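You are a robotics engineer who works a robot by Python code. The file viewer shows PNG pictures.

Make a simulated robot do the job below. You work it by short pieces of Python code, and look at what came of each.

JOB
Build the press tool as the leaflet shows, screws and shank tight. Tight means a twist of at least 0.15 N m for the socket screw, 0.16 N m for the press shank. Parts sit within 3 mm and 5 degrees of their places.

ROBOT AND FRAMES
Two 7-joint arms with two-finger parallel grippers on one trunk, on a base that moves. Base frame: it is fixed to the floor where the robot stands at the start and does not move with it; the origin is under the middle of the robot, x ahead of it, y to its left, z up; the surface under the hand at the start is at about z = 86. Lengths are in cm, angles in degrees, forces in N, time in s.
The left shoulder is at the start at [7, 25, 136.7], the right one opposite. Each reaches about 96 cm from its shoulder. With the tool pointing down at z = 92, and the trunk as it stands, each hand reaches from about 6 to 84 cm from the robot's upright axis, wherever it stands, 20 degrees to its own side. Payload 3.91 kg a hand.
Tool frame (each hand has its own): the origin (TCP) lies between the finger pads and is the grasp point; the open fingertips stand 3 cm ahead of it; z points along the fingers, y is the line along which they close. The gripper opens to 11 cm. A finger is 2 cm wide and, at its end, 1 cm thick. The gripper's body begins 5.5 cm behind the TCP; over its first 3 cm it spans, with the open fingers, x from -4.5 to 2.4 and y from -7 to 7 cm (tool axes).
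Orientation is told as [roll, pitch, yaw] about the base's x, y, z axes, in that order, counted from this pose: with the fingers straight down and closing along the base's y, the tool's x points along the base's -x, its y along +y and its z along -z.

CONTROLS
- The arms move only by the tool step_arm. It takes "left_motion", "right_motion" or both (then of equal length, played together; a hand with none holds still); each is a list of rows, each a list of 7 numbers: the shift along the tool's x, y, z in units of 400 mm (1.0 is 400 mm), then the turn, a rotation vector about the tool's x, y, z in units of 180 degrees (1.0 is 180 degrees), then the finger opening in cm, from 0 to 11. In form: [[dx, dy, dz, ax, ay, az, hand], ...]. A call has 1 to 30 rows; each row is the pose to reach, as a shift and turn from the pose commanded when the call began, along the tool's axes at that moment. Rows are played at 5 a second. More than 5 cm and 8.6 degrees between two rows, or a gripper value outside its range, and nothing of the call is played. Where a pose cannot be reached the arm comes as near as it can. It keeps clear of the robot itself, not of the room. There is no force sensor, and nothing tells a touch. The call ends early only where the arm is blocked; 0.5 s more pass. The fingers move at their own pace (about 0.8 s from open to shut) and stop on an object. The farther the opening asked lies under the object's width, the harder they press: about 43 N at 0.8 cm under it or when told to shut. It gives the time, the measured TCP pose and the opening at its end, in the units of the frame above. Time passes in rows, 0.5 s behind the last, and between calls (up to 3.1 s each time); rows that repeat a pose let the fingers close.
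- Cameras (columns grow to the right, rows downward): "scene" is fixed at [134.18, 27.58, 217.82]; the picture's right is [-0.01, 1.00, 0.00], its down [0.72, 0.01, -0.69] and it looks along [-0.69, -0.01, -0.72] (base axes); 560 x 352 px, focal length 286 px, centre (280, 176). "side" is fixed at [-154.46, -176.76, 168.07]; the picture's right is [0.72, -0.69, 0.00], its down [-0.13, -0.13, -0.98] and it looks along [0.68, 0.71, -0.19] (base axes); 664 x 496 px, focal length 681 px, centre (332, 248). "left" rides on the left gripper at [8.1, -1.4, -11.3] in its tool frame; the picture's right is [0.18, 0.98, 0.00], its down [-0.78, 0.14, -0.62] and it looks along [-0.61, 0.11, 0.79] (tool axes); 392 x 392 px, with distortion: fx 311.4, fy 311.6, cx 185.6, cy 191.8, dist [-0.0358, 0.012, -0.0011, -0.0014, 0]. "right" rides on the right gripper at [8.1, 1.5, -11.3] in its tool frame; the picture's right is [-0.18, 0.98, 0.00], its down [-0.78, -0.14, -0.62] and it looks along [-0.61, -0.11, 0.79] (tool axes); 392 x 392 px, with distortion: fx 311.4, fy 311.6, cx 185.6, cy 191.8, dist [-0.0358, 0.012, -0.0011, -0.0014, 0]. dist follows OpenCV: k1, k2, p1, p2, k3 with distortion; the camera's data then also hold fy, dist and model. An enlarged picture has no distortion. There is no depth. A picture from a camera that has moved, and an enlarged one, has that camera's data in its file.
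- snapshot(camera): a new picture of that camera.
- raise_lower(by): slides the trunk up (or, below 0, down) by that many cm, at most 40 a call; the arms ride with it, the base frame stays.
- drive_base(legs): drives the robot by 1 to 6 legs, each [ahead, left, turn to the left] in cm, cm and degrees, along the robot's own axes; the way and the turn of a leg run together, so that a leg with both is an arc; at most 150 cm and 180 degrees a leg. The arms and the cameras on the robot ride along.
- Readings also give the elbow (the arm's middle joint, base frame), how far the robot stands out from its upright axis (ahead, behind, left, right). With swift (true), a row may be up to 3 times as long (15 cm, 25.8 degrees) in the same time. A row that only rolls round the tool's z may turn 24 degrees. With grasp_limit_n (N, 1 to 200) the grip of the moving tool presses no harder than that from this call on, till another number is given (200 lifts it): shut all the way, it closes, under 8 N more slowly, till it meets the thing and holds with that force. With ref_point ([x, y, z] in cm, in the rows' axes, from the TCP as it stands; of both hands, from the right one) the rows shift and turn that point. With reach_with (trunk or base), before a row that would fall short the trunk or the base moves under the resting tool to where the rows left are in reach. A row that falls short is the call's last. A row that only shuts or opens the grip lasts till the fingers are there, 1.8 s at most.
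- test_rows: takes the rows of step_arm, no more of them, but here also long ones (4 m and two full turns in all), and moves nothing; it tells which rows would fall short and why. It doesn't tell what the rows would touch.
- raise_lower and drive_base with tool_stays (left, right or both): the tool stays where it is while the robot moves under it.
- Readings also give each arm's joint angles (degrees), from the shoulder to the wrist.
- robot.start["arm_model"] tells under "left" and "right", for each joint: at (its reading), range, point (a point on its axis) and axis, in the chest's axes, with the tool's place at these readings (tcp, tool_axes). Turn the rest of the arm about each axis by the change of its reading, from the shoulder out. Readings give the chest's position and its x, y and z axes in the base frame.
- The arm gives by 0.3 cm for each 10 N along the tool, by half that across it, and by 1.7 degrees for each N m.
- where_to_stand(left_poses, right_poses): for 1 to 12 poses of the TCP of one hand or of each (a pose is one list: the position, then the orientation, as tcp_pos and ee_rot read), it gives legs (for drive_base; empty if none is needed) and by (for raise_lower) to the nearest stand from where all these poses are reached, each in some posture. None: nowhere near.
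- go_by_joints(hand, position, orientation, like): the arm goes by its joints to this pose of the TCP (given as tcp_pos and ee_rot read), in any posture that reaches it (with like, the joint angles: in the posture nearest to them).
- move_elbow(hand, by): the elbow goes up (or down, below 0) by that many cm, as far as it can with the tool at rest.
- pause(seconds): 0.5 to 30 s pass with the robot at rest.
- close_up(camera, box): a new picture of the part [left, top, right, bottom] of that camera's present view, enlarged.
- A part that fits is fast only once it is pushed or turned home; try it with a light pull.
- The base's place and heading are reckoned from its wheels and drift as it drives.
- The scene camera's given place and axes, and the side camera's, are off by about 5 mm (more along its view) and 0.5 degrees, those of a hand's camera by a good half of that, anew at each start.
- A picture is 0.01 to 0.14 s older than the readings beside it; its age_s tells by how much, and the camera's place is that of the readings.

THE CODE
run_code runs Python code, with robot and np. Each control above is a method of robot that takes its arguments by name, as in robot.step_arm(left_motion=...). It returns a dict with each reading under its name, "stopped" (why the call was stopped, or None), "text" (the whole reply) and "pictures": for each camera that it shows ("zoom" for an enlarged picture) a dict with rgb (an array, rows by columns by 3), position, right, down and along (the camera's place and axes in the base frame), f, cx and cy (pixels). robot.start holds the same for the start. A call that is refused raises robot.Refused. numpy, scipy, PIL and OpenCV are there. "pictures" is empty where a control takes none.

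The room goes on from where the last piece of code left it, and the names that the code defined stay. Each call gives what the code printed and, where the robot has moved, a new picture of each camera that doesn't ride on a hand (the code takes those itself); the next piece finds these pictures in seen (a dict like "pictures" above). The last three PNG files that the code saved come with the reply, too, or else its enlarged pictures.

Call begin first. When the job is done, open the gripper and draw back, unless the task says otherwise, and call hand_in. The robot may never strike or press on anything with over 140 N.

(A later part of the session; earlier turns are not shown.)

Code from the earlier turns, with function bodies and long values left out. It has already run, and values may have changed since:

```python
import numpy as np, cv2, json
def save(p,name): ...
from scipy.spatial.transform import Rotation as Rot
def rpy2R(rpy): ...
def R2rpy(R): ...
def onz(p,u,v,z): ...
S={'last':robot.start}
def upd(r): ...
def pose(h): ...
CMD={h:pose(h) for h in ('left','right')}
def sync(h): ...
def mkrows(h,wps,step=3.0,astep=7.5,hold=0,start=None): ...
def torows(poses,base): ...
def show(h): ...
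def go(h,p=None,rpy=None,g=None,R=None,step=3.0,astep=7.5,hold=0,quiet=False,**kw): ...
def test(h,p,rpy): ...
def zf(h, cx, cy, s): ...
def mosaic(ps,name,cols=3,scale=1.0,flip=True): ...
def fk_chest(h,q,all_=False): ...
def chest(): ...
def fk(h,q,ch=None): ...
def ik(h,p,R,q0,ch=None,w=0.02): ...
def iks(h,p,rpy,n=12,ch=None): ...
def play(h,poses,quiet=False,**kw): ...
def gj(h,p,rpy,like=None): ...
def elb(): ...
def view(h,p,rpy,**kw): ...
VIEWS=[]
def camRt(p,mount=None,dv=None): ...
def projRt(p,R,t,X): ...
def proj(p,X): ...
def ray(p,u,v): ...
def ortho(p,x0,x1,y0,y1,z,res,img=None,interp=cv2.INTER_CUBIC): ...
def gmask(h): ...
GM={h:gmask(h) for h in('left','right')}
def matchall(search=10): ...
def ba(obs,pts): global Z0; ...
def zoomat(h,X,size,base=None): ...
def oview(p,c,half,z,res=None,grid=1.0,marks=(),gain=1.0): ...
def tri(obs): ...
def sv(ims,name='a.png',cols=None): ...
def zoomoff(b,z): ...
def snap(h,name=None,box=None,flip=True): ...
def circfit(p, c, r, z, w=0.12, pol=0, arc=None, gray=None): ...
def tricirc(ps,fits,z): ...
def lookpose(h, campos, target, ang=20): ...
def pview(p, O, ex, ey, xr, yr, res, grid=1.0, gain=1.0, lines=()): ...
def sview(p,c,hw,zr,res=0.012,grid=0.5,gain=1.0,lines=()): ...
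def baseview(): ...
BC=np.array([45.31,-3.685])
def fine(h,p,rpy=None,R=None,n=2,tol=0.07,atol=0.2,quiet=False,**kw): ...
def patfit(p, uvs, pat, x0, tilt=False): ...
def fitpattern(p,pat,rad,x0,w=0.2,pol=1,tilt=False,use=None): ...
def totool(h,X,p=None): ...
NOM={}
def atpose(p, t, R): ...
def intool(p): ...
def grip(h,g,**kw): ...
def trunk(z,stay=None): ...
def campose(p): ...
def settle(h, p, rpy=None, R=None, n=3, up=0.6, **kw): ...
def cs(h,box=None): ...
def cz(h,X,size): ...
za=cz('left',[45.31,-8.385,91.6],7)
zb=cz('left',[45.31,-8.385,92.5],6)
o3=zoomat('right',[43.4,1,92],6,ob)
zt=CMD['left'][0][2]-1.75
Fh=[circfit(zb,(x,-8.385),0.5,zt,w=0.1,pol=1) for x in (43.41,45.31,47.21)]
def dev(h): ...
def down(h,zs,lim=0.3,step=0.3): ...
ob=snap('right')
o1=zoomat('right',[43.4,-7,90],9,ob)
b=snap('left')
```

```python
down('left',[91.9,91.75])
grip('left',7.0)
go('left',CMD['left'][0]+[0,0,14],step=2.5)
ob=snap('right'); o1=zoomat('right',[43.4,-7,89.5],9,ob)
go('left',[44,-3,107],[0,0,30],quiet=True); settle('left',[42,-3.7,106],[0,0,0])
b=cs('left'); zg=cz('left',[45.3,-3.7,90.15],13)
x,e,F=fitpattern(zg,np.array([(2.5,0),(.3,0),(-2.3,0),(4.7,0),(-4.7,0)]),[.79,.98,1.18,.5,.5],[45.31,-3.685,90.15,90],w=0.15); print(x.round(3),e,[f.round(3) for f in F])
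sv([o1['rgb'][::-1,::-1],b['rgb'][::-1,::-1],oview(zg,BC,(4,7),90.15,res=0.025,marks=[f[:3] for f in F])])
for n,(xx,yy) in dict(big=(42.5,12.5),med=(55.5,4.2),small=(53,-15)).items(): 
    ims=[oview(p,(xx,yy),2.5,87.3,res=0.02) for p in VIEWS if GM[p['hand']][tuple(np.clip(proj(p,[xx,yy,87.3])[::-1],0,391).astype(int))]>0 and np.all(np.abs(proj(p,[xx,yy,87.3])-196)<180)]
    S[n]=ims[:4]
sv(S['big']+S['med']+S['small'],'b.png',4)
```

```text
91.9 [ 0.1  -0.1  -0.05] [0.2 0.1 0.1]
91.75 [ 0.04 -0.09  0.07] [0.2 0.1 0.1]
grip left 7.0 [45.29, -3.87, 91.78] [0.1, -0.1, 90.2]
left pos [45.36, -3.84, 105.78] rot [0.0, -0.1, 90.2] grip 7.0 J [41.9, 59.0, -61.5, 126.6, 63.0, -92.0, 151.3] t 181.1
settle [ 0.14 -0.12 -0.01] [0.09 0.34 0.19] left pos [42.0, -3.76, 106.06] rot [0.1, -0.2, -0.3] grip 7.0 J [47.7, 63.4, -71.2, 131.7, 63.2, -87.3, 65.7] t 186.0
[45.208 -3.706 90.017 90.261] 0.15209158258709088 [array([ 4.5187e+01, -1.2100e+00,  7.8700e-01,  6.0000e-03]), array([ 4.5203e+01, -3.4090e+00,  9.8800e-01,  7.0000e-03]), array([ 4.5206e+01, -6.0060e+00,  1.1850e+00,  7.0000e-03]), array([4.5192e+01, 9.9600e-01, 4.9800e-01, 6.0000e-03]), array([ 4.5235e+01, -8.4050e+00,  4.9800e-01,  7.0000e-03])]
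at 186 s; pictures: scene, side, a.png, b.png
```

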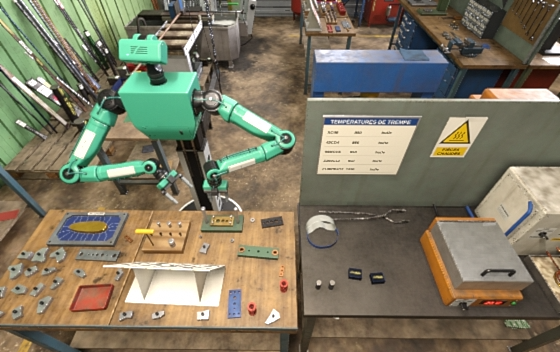

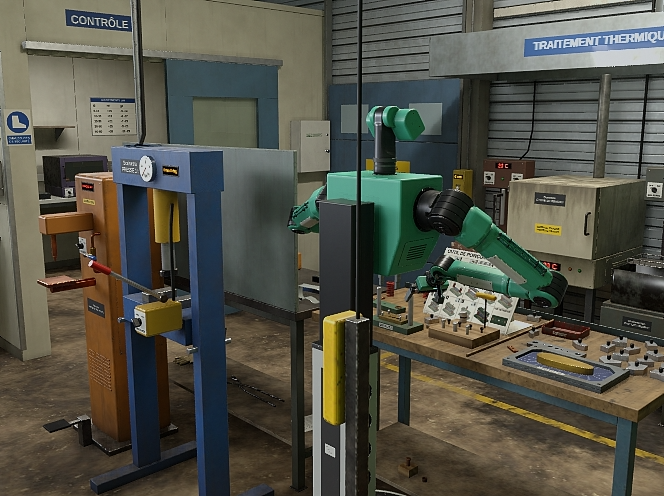

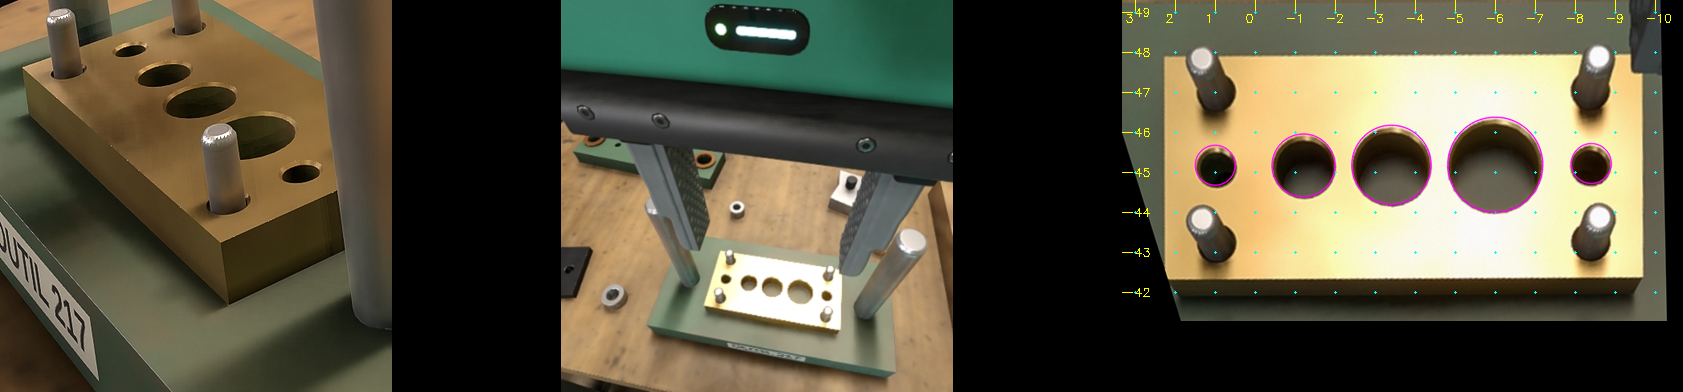

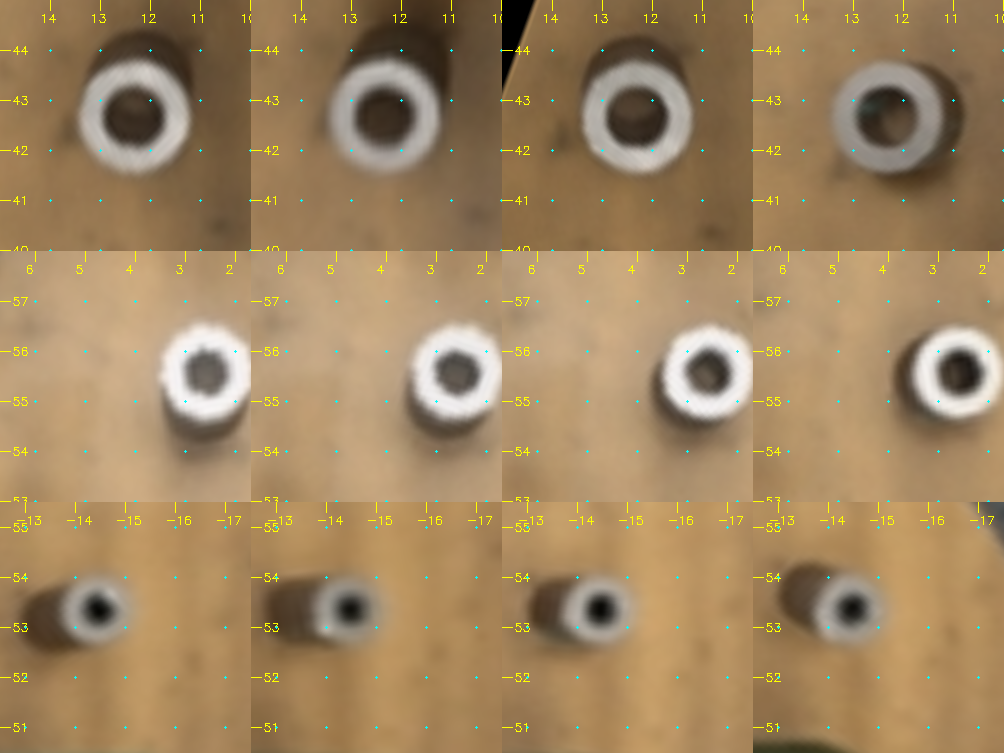

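```python
BUSH=dict(big=[42.65,12.3,1.1],med=[55.55,2.58,.9],small=[53.35,-14.45,.7])
ob=snap('right')
ims=[]
for n,(x,y,r) in BUSH.items():
    z=zoomat('right',[x,y,86.7],5,ob); ims.append(sview(z,(x,y),1.6,(85,88.5),res=0.01))
go('left',[44,10,106],[0,0,-45],quiet=True)
settle('left',[42.65,13.3,96],[0,0,-90],g=4)
z=cz('left',[42.65,12.3,87],4); f=circfit(z,(42.65,12.3),1.1,87.35,w=0.2,pol=-1); f2=circfit(z,(42.65,12.3),.6,87.35,w=0.2,pol=1); print(f,f2,elb())
ims.append(oview(z,f,1.75,87.35,res=0.01,grid=0.5,marks=[f[:3],f2[:3]]))
sv(ims)
```

```text
settle [-0.02  0.04  0.06] [ 0.21 -0.17 -0.23] left pos [42.59, 13.33, 95.87] rot [0.1, -0.1, -89.7] grip 3.99 J [40.2, 78.4, -76.8, 114.0, 64.7, -61.8, -48.9] t 191.1
[4.27837087e+01 1.21490354e+01 1.09773040e+00 4.90885283e-03] [4.27926086e+01 1.21421797e+01 6.32526495e-01 3.23767407e-04] (array([ 16.87,  32.92, 133.18]), 15.4)
at 191 s; pictures: scene, side, a.png
```

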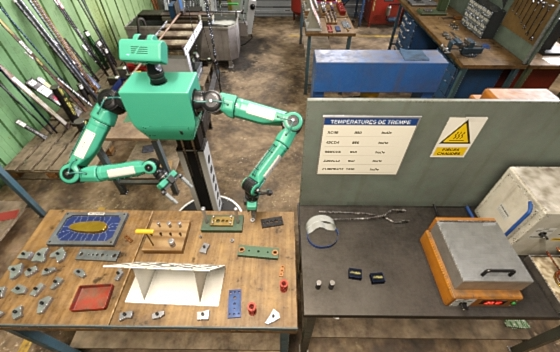

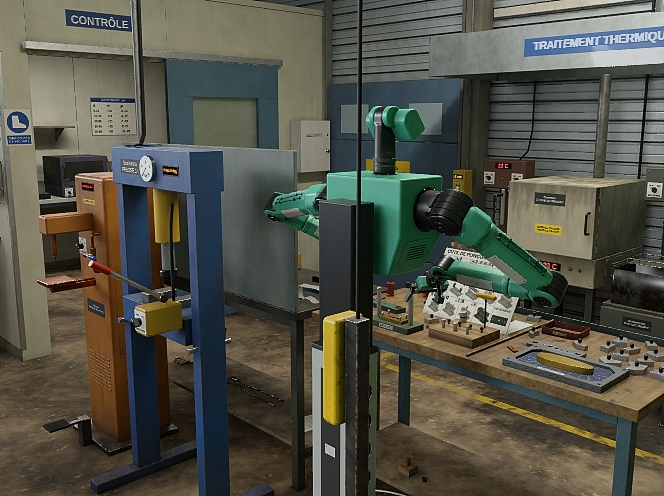

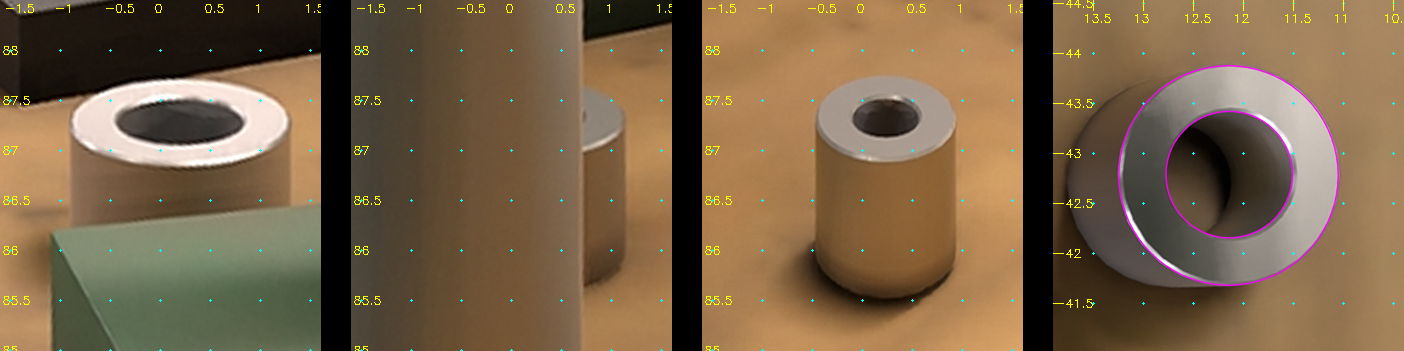

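```python
go('left',[42.75,12.22,92],g=3.4,quiet=True); go('left',[42.75,12.22,89.9],step=1)
z0=cz('left',[42.75,12.22,87.4],4); f=circfit(z0,(42.75,12.22),1.1,87.45,w=0.2,pol=-1); print(f)
grip('left',0,grasp_limit_n=20)
go('left',CMD['left'][0]+[0,0,2],step=1,quiet=True); go('left',[44,10,106])
z1=intool(snap('left',box=[140,60,260,180])); f1=circfit(z1,(0,0),1.1,-2.45,w=0.2,pol=-1); f2=circfit(z1,(0,0),.63,-2.45,w=0.2,pol=1); print(f1,f2)
sv([oview(z0,f,2,87.45,res=0.01,marks=[f[:3]]),oview(z1,(0,0),2,-2.45,res=0.01,marks=[f1[:3],f2[:3]])])
for c in ([22,-30,104],[20,-24,104],[18,-30,106]):
    p,rpy=lookpose('right',c,[45,-4,91]); print(p.round(1),np.round(rpy),test('right',p,rpy))
```

```text
left pos [42.7, 12.23, 89.9] rot [0.0, -0.2, -89.7] grip 3.39 J [39.2, 72.7, -81.9, 108.0, 60.2, -57.1, -46.6] t 192.9
[4.28616057e+01 1.22783273e+01 1.10627794e+00 3.53850712e-03]
grip left 2.06 [42.74, 12.24, 89.87] [-0.4, 0.1, -89.8]
left pos [44.11, 10.0, 106.08] rot [-0.3, 0.2, -89.9] grip 2.06 J [49.4, 80.3, -72.1, 123.1, 72.1, -75.3, -45.7] t 196.6
[-0.02708497  0.01543321  1.11485588  0.01610519] [-0.16698957  0.0309933   0.60869539  0.01413757]
[ 32.3 -20.6 102.8] [  0. -49.  49.] right hand would fall short: row 1 (row 1: joint 5 at its end (1 is at the shoulder); short by 6.0 cm and 16.0 degrees; another posture of the arm reaches the last pose; with reach_with the robot looks for a place from which the rows are in reach)
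[ 31.7 -16.5 102.4] [  0. -48.  39.] right hand would fall short: row 1 (row 1: joint 5 at its end (1 is at the shoulder); short by 9.0 cm and 25.0 degrees; another posture of the arm reaches the last pose; with reach_with the robot looks for a place from which the rows are in reach)
[ 29.  -21.5 104.5] [  0. -48.  44.] right hand would fall short: row 1 (row 1: joint 5 at its end (1 is at the shoulder); short by 7.9 cm and 20.0 degrees; the last pose is in reach with the trunk moved by 5.0 cm; with reach_with the robot looks for a place from which the rows are in reach)
at 197 s; pictures: scene, side, a.png
```

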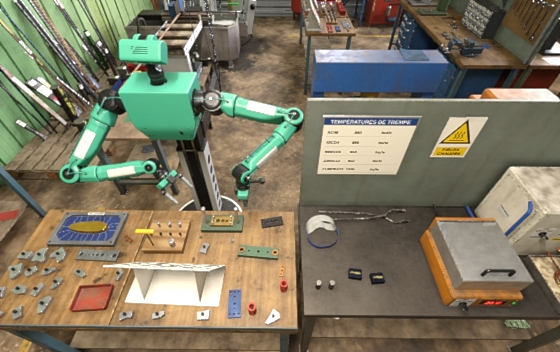

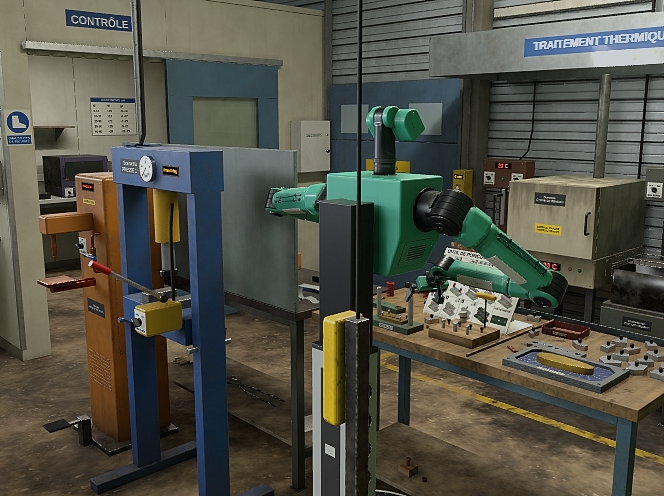

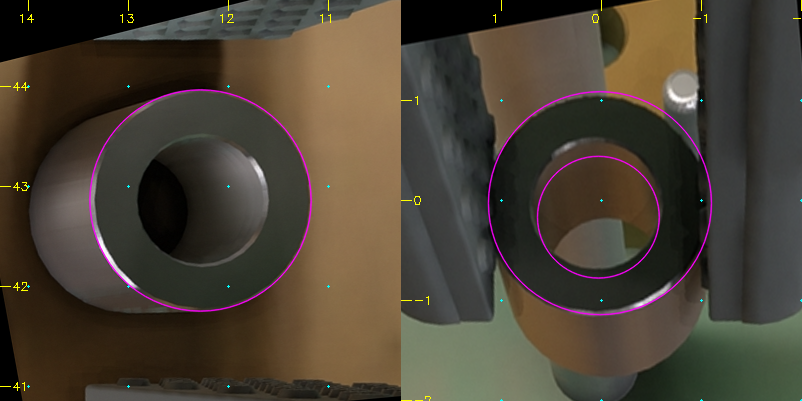

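```python
OBS_R=lookpose('right',[21,-27,104],[45,-4,91]); print(OBS_R)
for q in iks('right',*OBS_R,n=20): print(q.round(0),(chest()[0]+fk_chest('right',q,True)[2][3]).round(0))
go('right',[40,-36,116],[0,-47,70])
for q in iks('right',[40,-36,116],[0,-47,70],n=20): print(q.round(0),(chest()[0]+fk_chest('right',q,True)[2][3]).round(0))
```

```text
(array([ 32.02574863, -18.51125383, 102.61289674]), [0, np.float64(-48.64067774281142), np.float64(43.78112476486871)])
[  2.  11. -71. 125. -17. -73.  28.] [ 12. -61. 101.]
[   7.   12.  -74.  125.  164.   74. -147.] [ 15. -62. 101.]
right pos [39.83, -36.12, 115.93] rot [0.0, -47.2, 69.5] grip 11.02 J [66.0, 52.3, -90.7, 143.4, -136.4, 46.9, -149.8] t 198.9
[ 45.  49. -68. 143.  49. -57.  16.] [ 30. -85. 122.]
[   7.   18.  -25.  142. -133.   93.  164.] [ 17. -67. 103.]
[  73.   52.  -98.  142. -137.   43. -146.] [ 35. -86. 133.]
at 199 s; pictures: scene, side
```

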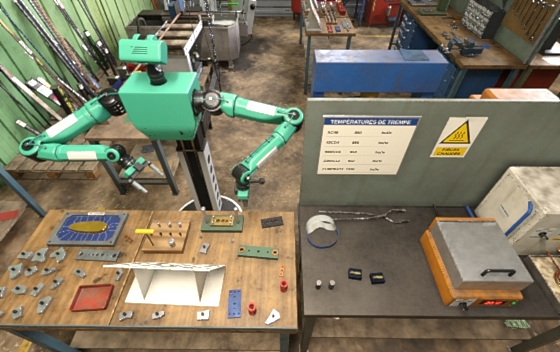

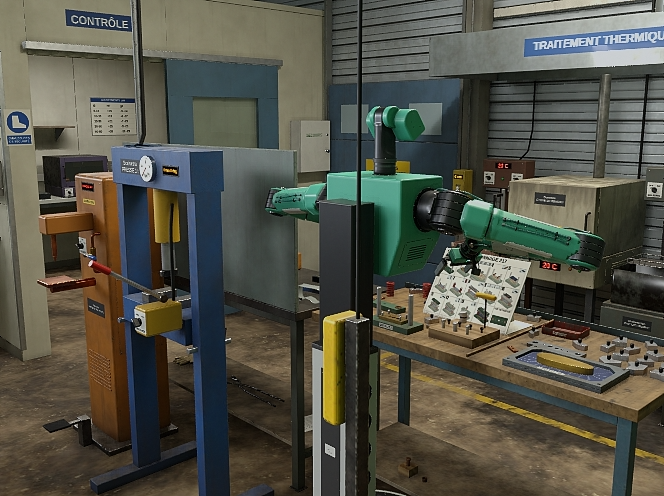

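```python
gj('right',[40,-36,117],[0,-47,69],like=[45,49,-68,143,49,-57,16])
go('right',[33,-24,110],[0,-48,50]); go('right',*OBS_R); print(S['last']['right_elbow'])
HB=np.array([45.27,-6.0]); ZG=90.1
go('left',[45.27,-6.0,107],[0,0,-90],quiet=True)
settle('left',[45.25,-6.05,96.3],[0,0,-90],step=2)
b=cs('left'); ob=snap('right'); mosaic([b,ob],'a.png',2,1.5)
```

```text
right pos [39.84, -36.1, 117.02] rot [0.4, -47.0, 68.8] grip 11.02 J [45.1, 49.1, -66.5, 143.9, 49.4, -59.5, 18.4] t 203.7
STOPPED None
clock: 204.2
left_tcp_pos: [43.99, 10.1, 106.03]
left_ee_rot: [-0.3, 0.1, -89.9]
left_grip_width: 2.06
left_joint angles: [48.7, 80.2, -71.6, 122.9, 71.9, -75.2, -45.8]
left_elbow: [16.67, 33.43, 135.0]
right_tcp_pos: [39.62, -35.05, 116.36]
right_ee_rot: [-0.1, -46.9, 67.8]
right_grip_width: 11.02
right_joint angles: [43.9, 46.9, -67.2, 144.0, 45.4, -61.3, 20.7]
right_elbow: [30.44, -83.99, 120.57]
right hand out of reach, approached as far as the arm can: row 1 (row 1: joint 4 at its end (1 is at the shoulder); short by 1.5 cm and 2.0 degrees)
right joints allow a turn about the tool's z of: [200.0, -280.0]
trunk travel left (down, up): [-83.9, 10.1]
robot x, y, heading: [3.32, -30.9, -0.3]
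stands out: [46.8, 29.0, 71.8, 60.7]
chest position: [3.29, -30.61, 140.39]
chest axes: [[1.0, -0.0015, -0.0026], [0.0015, 1.0, -0.0012], [0.0026, 0.0012, 1.0]]
Traceback (most recent call last):
  File "code45", line 3, in <module>
    go('right',[33,-24,110],[0,-48,50]); go('right',*OBS_R); print(S['last']['right_elbow'])
    ~~^^^^^^^^^^^^^^^^^^^^^^^^^^^^^^^^^
  File "code3", line 43, in go
    return play(h,mkrows(h,[(p,R,g)],step,astep,hold),quiet=quiet,**kw)
  File "code10", line 10, in play
    raise RuntimeError('move fell short')
RuntimeError: move fell short
at 204 s; pictures: scene, side
```

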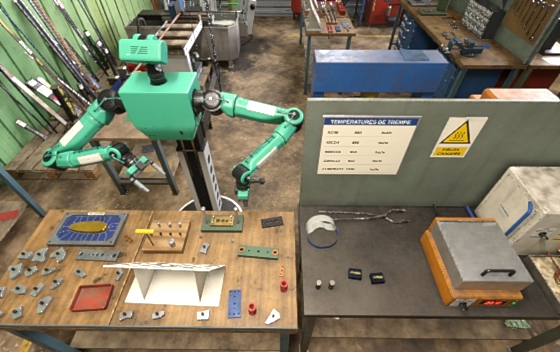

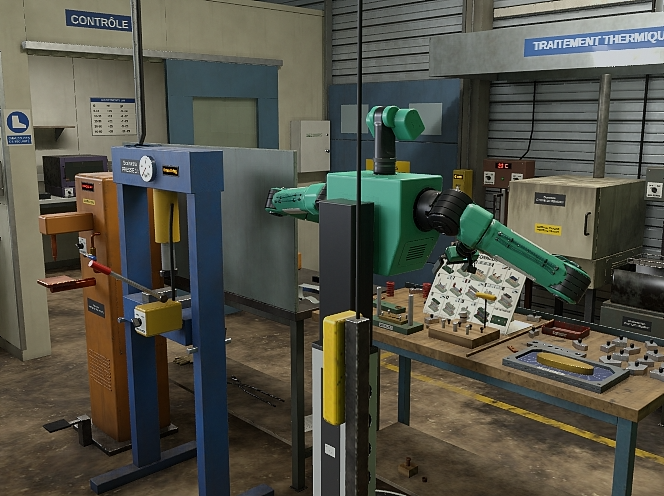

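```python
go('right',[39,-27,110],[0,-47,65]); print(S['last']['right_elbow'])
go('right',[34,-22,106],[0,-48,52]); print(S['last']['right_elbow'])
go('right',*OBS_R); print(S['last']['right_elbow'])
HB=np.array([45.27,-6.0]); ZG=90.1
go('left',[45.27,-6.0,107],[0,0,-90],quiet=True)
settle('left',[45.25,-6.05,96.3],[0,0,-90],step=2)
b=cs('left'); ob=snap('right'); mosaic([b,ob],'a.png',2,1.5)
```

```text
right pos [38.99, -27.05, 110.12] rot [0.4, -47.1, 64.8] grip 11.02 J [36.6, 32.1, -73.8, 135.6, 27.5, -65.1, 25.4] t 205.6
[31.07, -75.82, 112.55]
right pos [33.81, -21.98, 106.22] rot [0.1, -48.3, 52.1] grip 11.02 J [22.9, 20.6, -79.7, 132.8, -0.6, -74.8, 37.1] t 206.7
[24.78, -68.13, 105.49]
right pos [32.03, -18.45, 102.7] rot [0.2, -48.7, 43.8] grip 11.02 J [16.4, 13.9, -83.0, 125.7, -14.6, -77.0, 43.6] t 207.6
[20.96, -63.42, 102.78]
settle [ 0.01  0.03 -0.03] [-0.06 -0.09  0.21] left pos [45.22, -6.08, 96.45] rot [0.0, 0.0, -89.8] grip 2.06 J [46.2, 54.8, -79.9, 118.3, 55.4, -78.9, -25.0] t 212.5
at 213 s; pictures: scene, side, a.png
```

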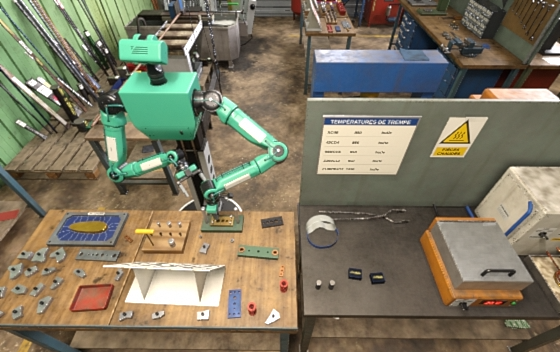

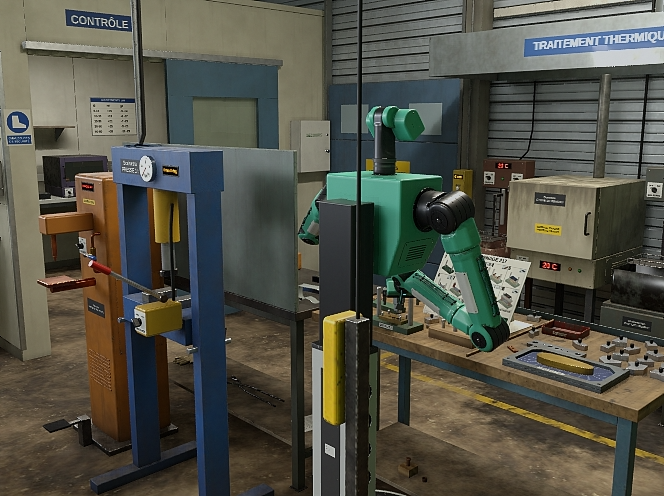

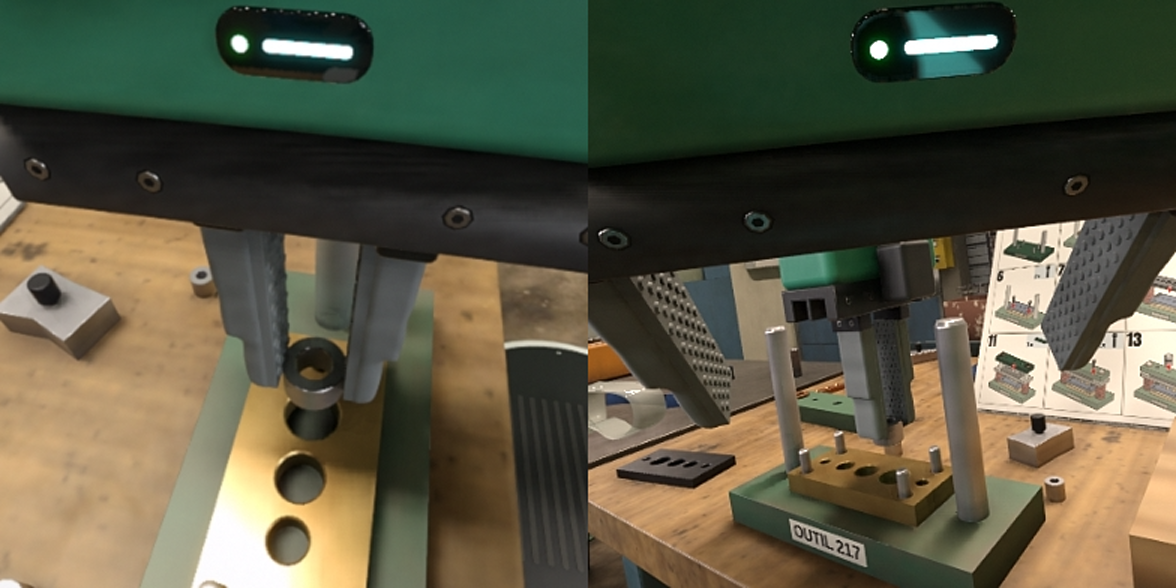

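```python
z=cz('left',[45.27,-3.4,90.1],9)
F=[circfit(z,(45.27,-3.4),.99,ZG,w=0.25,pol=1),circfit(z,(45.27,-1.2),.79,ZG,w=0.25,pol=1),circfit(z,(45.27,-6.0),1.19,ZG,w=0.25,pol=1,arc=(20,160))]
zt=CMD['left'][0][2]-2.45; z2=cz('left',[45.25,-6,zt],4); fb=circfit(z2,(45.27,-6.0),1.1,zt,w=0.15,pol=0)
print([f.round(3) for f in F],fb.round(3))
go('left',CMD['left'][0]*[1,1,0]+[0,0,94.45],step=1)
o=zoomat('right',[45.27,-6,90.7],5)
sv([oview(z,(45.27,-3.4),(2.5,4),ZG,res=0.014,marks=[f[:3] for f in F]),sview(o,HB,1.8,(89.2,92.5),res=0.007,grid=0.2,gain=1.3)])
```

```text
[array([ 4.5315e+01, -3.2400e+00,  9.3400e-01,  9.0000e-03]), array([ 4.5335e+01, -1.1130e+00,  7.9100e-01,  4.0000e-03]), array([ 4.5297e+01, -5.8080e+00,  1.0660e+00,  5.0000e-03])] [ 4.5302e+01 -6.0210e+00  1.0790e+00  6.0000e-03]
left pos [45.29, -6.06, 94.56] rot [0.0, 0.0, -89.8] grip 2.06 J [44.9, 54.0, -80.5, 116.3, 53.9, -77.3, -25.5] t 213.4
at 213 s; pictures: scene, side, a.png
```

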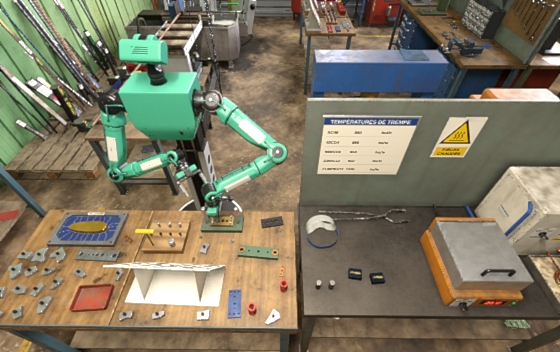

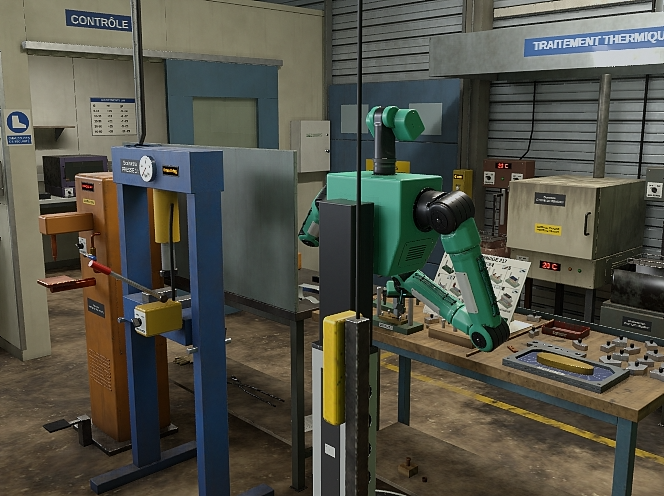

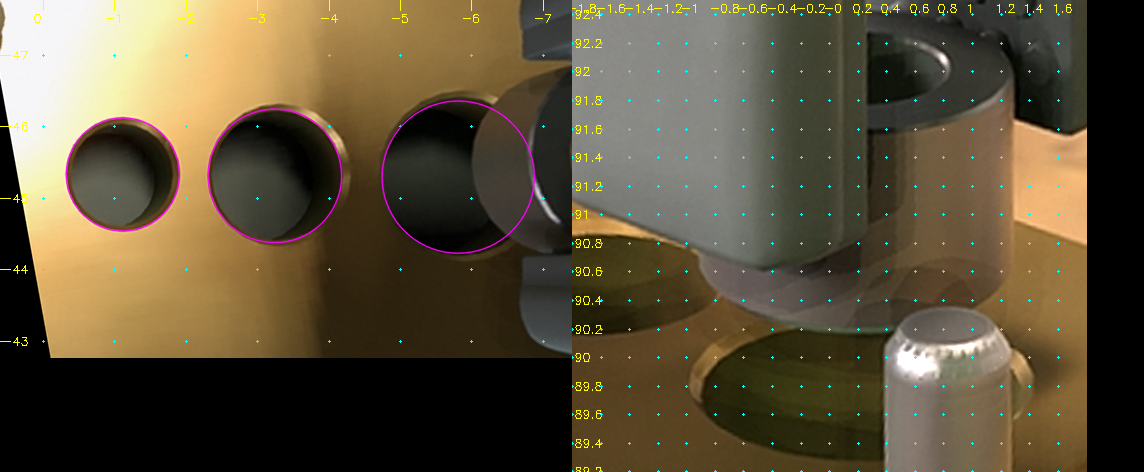

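```python
go('left',CMD['left'][0]+[0.04,0.01,0],quiet=True)
down('left',[93.9,93.6,93.35],lim=0.25)
o=zoomat('right',[45.27,-6,90.7],5)
sv([sview(o,HB,1.8,(89.2,92.5),res=0.007,grid=0.2,gain=1.3)])
```

```text
93.9 [0.15 0.02 0.07] [0.  0.  0.2]
93.6 [ 0.1  -0.09 -0.04] [0.  0.  0.2]
93.35 [-0.08  0.04  0.09] [0.  0.  0.2]
at 216 s; pictures: scene, side, a.png
```

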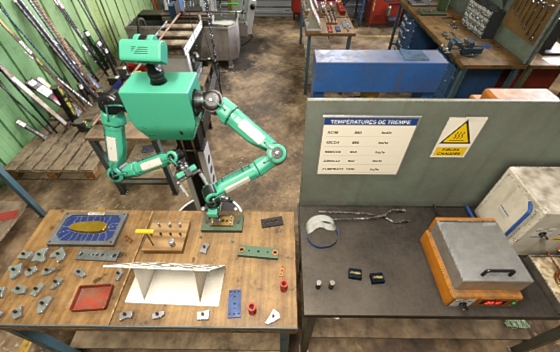

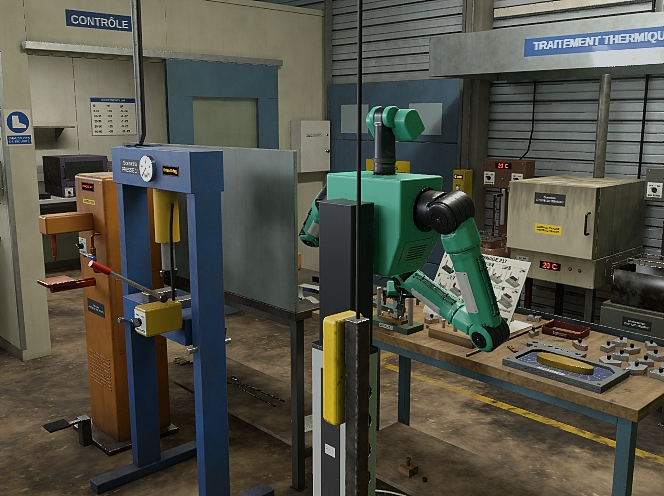

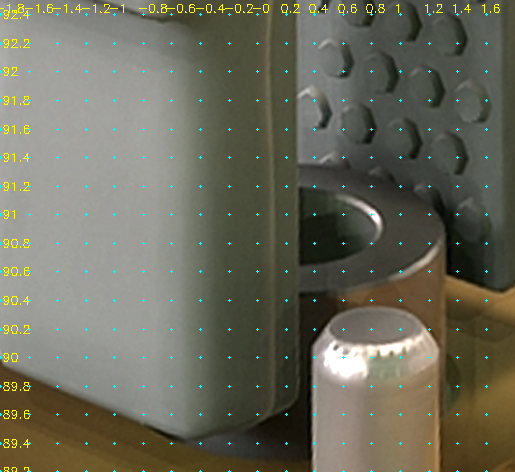

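```python
down('left',[93.1],lim=0.25)
grip('left',3.0)
go('left',CMD['left'][0]+[0,0,3],step=1.5)
o=zoomat('right',[45.27,-6,90.3],5); z=cz('left',[45.27,-5,90.1],7)
sv([sview(o,HB,1.8,(88.8,91.6),res=0.007,grid=0.2,gain=1.3),z['rgb'][::-1,::-1]])
```

```text
93.1 [ 0.13  0.04 -0.09] [0.  0.  0.2]
grip left 2.96 [45.43, -5.99, 93.02] [0.0, -0.1, -89.8]
left pos [45.35, -6.01, 96.13] rot [0.0, -0.1, -89.8] grip 2.96 J [46.6, 54.9, -80.7, 118.0, 55.4, -78.3, -25.0] t 218.0
at 218 s; pictures: scene, side, a.png
```

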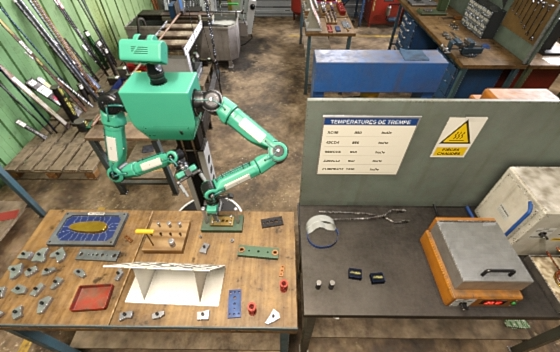

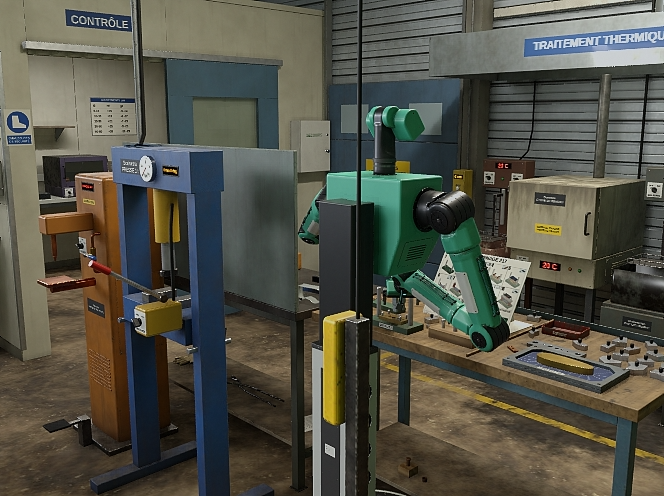

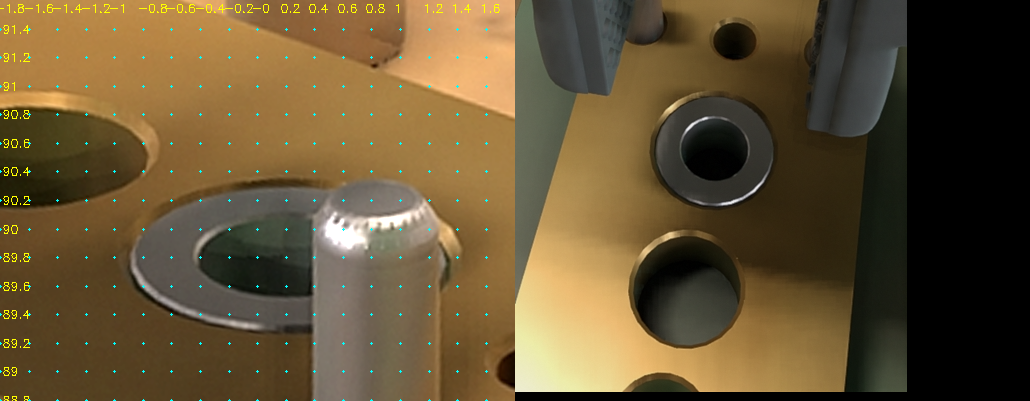

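```python
def pickbush(x,y,r,yaw):
    go('left',[x,y,106],[0,0,yaw],quiet=True)
    settle('left',[x,y,92.5],[0,0,yaw],g=2*r+1.2)
    z0=cz('left',[x,y,87.4],4); f=circfit(z0,(x,y),r,87.45,w=0.25,pol=0); f=circfit(z0,f,r,87.45,w=0.1,pol=0); print(f.round(3))
    assert np.hypot(f[0]-x,f[1]-y)<0.4 and abs(f[2]-r)<0.08
    go('left',[f[0],f[1],89.85],step=1)
    grip('left',0,grasp_limit_n=20)
    go('left',CMD['left'][0]+[0,0,2],step=1,quiet=True); go('left',[x,y,106])
    z1=intool(snap('left',box=[150,70,250,170])); f1=circfit(z1,(0,0),r,-2.4,w=0.15,pol=0); print(f1.round(3))
    return [oview(z0,f,1.6,87.45,res=0.01,marks=[f[:3]]),oview(z1,(0,0),1.6,-2.4,res=0.01,marks=[f1[:3]])],f1
go('left',CMD['left'][0]*[1,1,0]+[0,0,106],quiet=True)
ims,f1=pickbush(55.55,2.58,0.9,-90)
HM=np.array([45.27,-3.4])
go('left',[45.3,-3.42,106],quiet=True)
settle('left',[45.29,-3.42,94.45],[0,0,-90],step=2)
z=cz('left',[45.27,-2.4,90.5],6)
F=[circfit(z,(45.3,-1.15),.79,ZG,w=0.25,pol=1)]; zt=CMD['left'][0][2]-2.4; fb=circfit(z,(45.3,-3.42),.9,zt,w=0.15,pol=0); print(F,fb)
o=zoomat('right',[*HM,90.7],5)
sv(ims+[oview(z,(45.27,-2.4),(2,2.5),ZG,res=0.012,marks=[f[:3] for f in F]),sview(o,HM,1.6,(89.2,92.5),res=0.008,grid=0.2,gain=1.3)])
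```

```text
settle [ 0.1   0.   -0.09] [-0.16 -0.06  0.17] left pos [55.58, 2.6, 92.46] rot [0.0, 0.4, -90.3] grip 2.96 J [49.4, 54.2, -78.4, 96.8, 63.2, -71.6, -45.5] t 224.0
[5.5629e+01 2.5480e+00 8.7300e-01 3.0000e-03]
left pos [55.58, 2.46, 89.86] rot [-0.1, 0.3, -90.3] grip 2.96 J [47.8, 52.5, -78.9, 93.7, 62.2, -69.4, -46.3] t 225.1
grip left 1.68 [55.53, 2.48, 89.81] [-0.3, -0.1, -90.3]
left pos [55.56, 2.5, 106.1] rot [-0.3, 0.0, -90.3] grip 1.68 J [58.3, 60.0, -73.0, 108.0, 72.1, -84.7, -43.7] t 228.7
[-0.064  0.039  0.887  0.008]
settle [0.02 0.02 0.08] [-0.03  0.2  -0.3 ] left pos [45.22, -3.43, 94.42] rot [0.3, -0.1, -89.7] grip 1.68 J [44.5, 57.3, -80.3, 116.2, 54.6, -75.0, -28.1] t 233.3
[array([ 4.54136497e+01, -1.02050033e+00,  7.33182796e-01,  7.76496824e-03])] [ 4.53241796e+01 -3.37530991e+00  8.72814850e-01  7.96934391e-03]
at 233 s; pictures: scene, side, a.png
```

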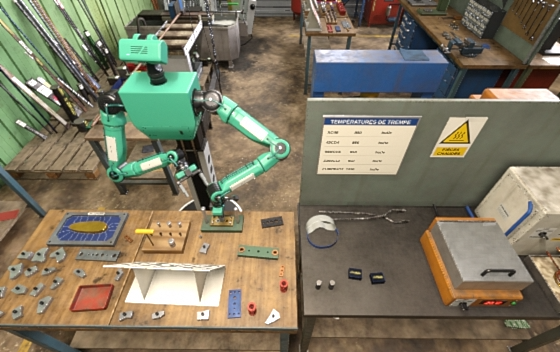

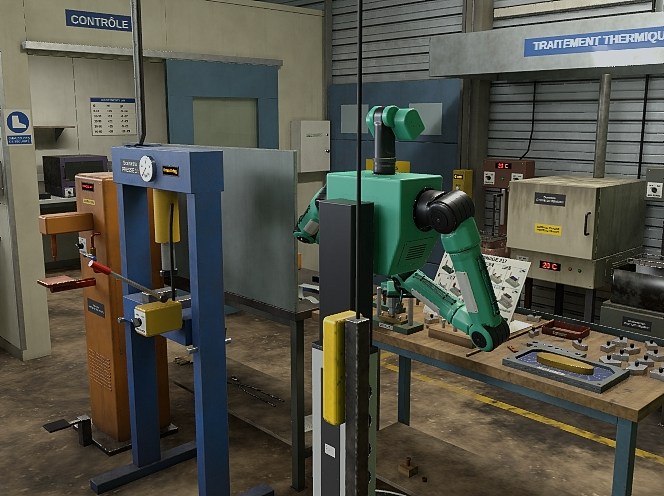

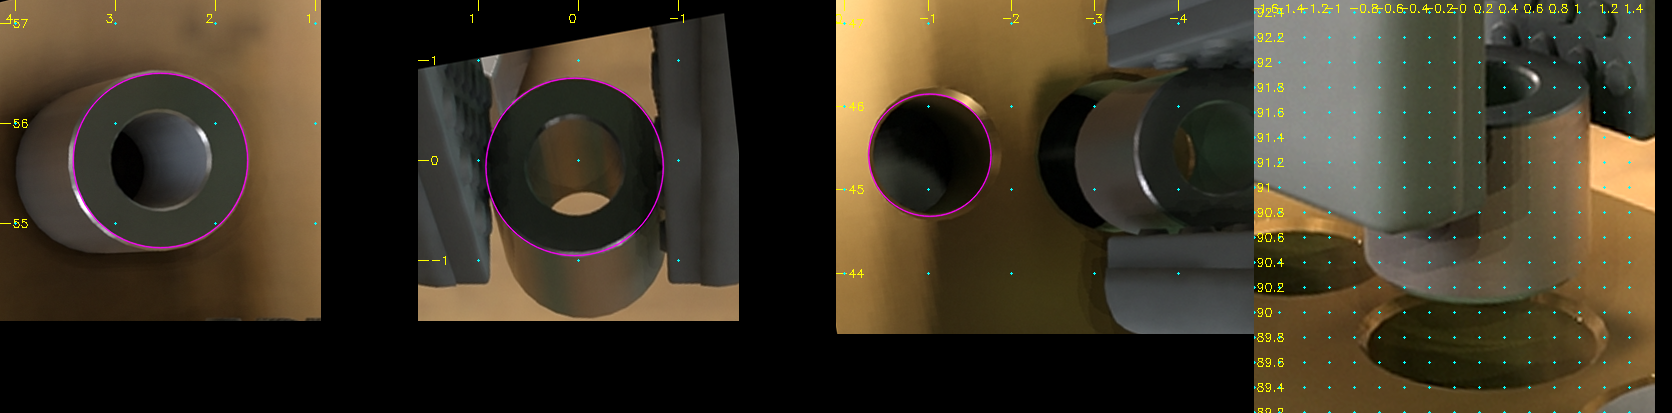

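```python
go('left',CMD['left'][0]+[0.09,0.05,0],quiet=True)
ok=down('left',[93.9,93.6,93.35,93.1],lim=0.25)
o=zoomat('right',[*HM,90.7],5); ims=[sview(o,HM,1.6,(89.2,92.5),res=0.008,grid=0.2,gain=1.3)]
b=cz('left',[*HM,90.5],5); ims.append(b['rgb'][::-1,::-1])
sv(ims)
```

```text
93.9 [ 0.03 -0.05  0.1 ] [-0.1 -0.2  0.2]
93.6 [-0.13  0.01 -0.09] [-0.1 -0.2  0.2]
93.35 [-0.12 -0.07  0.08] [-0.2 -0.3  0.2]
93.1 [-0.1  -0.01  0.06] [-0.1 -0.2  0.3]
at 236 s; pictures: scene, side, a.png
```

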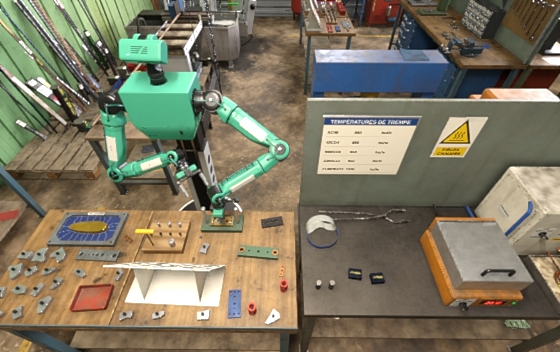

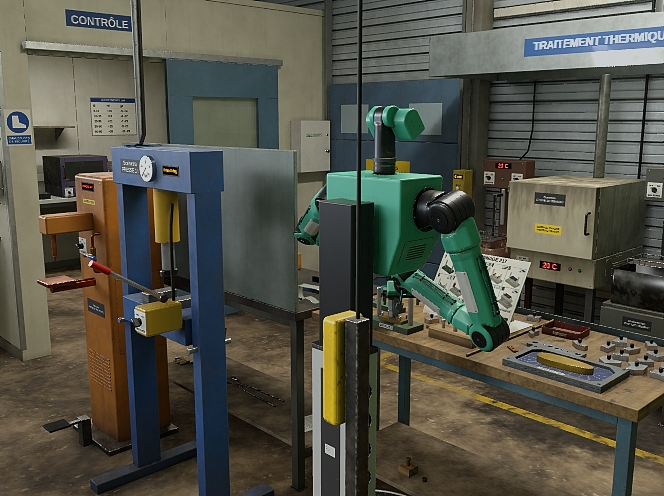

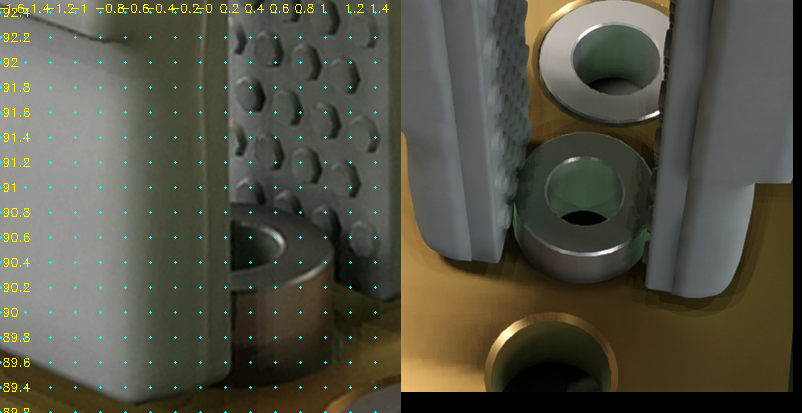

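```python
grip('left',2.7)
go('left',CMD['left'][0]*[1,1,0]+[0,0,106],step=2,quiet=True)
o=zoomat('right',[*HM,90.3],7); i0=sview(o,HM,2.2,(88.8,91.6),res=0.01,grid=0,gain=1.3)
ims,f1=pickbush(53.35,-14.45,0.7,30)
HS=np.array([45.27,-1.2])
go('left',[45.3,-1.2,106],[0,0,-80],quiet=True)
settle('left',[45.32,-1.2,94.6],[0,0,-80],step=2)
z=cz('left',[45.27,-0.2,90.5],6)
F=[circfit(z,(45.35,1.05),.5,ZG,w=0.2,pol=0)]; zt=CMD['left'][0][2]-2.4; fb=circfit(z,(45.3,-1.2),.7,zt,w=0.15,pol=0); print(F,fb)
o=zoomat('right',[*HS,90.7],5)
sv([i0]+ims,'a.png'); sv([oview(z,(45.27,-0.2),(2,2.5),ZG,res=0.01,grid=0.5,marks=[f[:3] for f in F],gain=1.3),sview(o,HS,1.6,(89.2,92.5),res=0.008,grid=0.2,gain=1.3)],'b.png')
```

```text
grip left 2.69 [45.27, -3.38, 93.15] [0.2, -0.1, -89.7]
settle [-0.07  0.02  0.07] [-0.17  0.08 -0.16] left pos [53.43, -14.49, 92.42] rot [0.4, 0.0, 30.4] grip 2.69 J [40.7, 35.4, -68.9, 99.8, 50.0, -86.5, 88.6] t 245.6
[ 5.3311e+01 -1.4355e+01  6.7900e-01  2.0000e-03]
left pos [53.36, -14.49, 89.8] rot [0.2, -0.3, 30.3] grip 2.69 J [39.1, 34.6, -69.6, 97.0, 48.1, -83.6, 87.6] t 246.6
grip left 1.27 [53.37, -14.45, 89.79] [0.1, 0.0, 30.2]
left pos [53.36, -14.6, 105.95] rot [0.1, 0.0, 30.3] grip 1.27 J [48.7, 37.8, -63.1, 111.7, 59.7, -100.1, 93.9] t 250.4
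[0.032 0.056 0.678 0.007]
settle [-0.07 -0.03 -0.03] [ 0.08 -0.11  0.44] left pos [45.39, -1.24, 94.71] rot [-0.1, 0.0, -80.1] grip 1.27 J [42.9, 59.9, -77.9, 115.8, 55.9, -74.4, -21.8] t 256.9
[array([4.53049668e+01, 1.04855297e+00, 4.29490007e-01, 6.17316145e-04])] [ 4.53863641e+01 -1.22123701e+00  6.78328528e-01  7.03421974e-03]
at 257 s; pictures: scene, side, a.png, b.png
```

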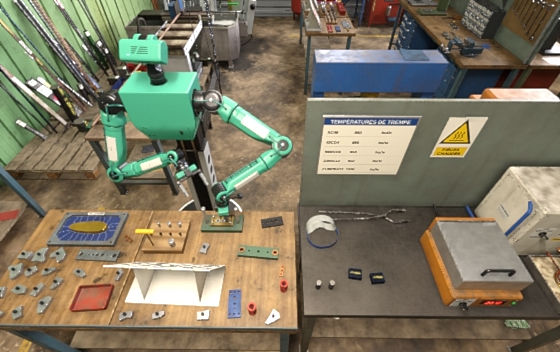

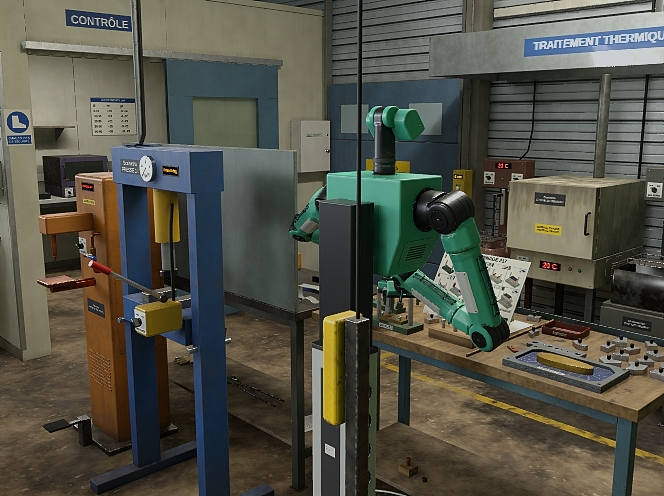

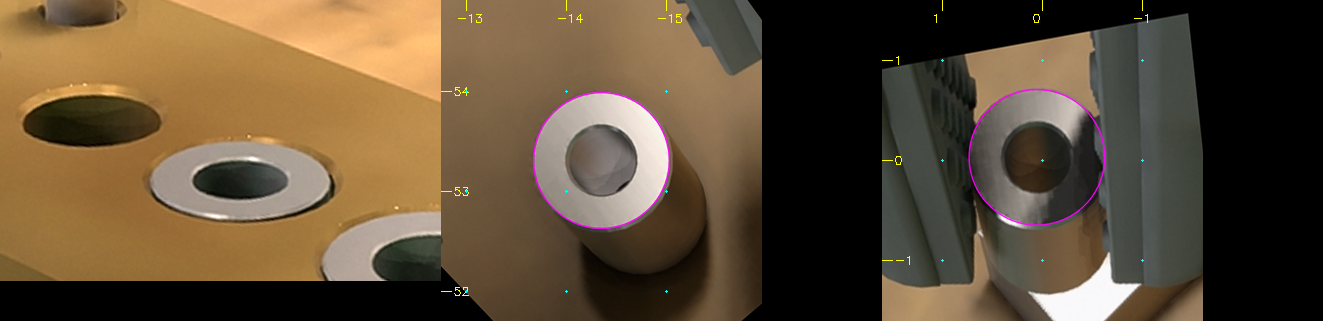

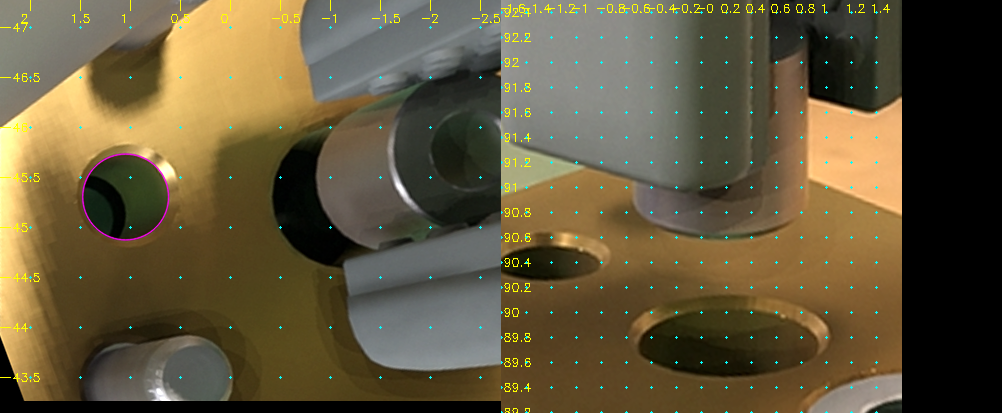

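```python
go('left',CMD['left'][0]+[-0.04,-0.12,-0.55],quiet=True)
z=cz('left',[45.27,-0.2,90.5],6)
F=[circfit(z,(45.35,1.05),.43,ZG,w=0.2,pol=0)]; zt=CMD['left'][0][2]-2.4; fb=circfit(z,(45.3,-1.3),.7,zt,w=0.15,pol=0); print(F,fb)
o=zoomat('right',[*HS,90.7],5)
sv([oview(z,(45.27,-0.2),(2,2.5),ZG,res=0.01,grid=0.5,marks=[f[:3] for f in F],gain=1.3),sview(o,HS,1.6,(89.2,92.5),res=0.008,grid=0.2,gain=1.3)],'b.png')
```

```text
[array([4.53803958e+01, 1.09313495e+00, 4.30500412e-01, 2.33150258e-03])] [ 4.53411969e+01 -1.34322561e+00  6.77649748e-01  6.68620631e-03]
at 258 s; pictures: scene, side, b.png
```

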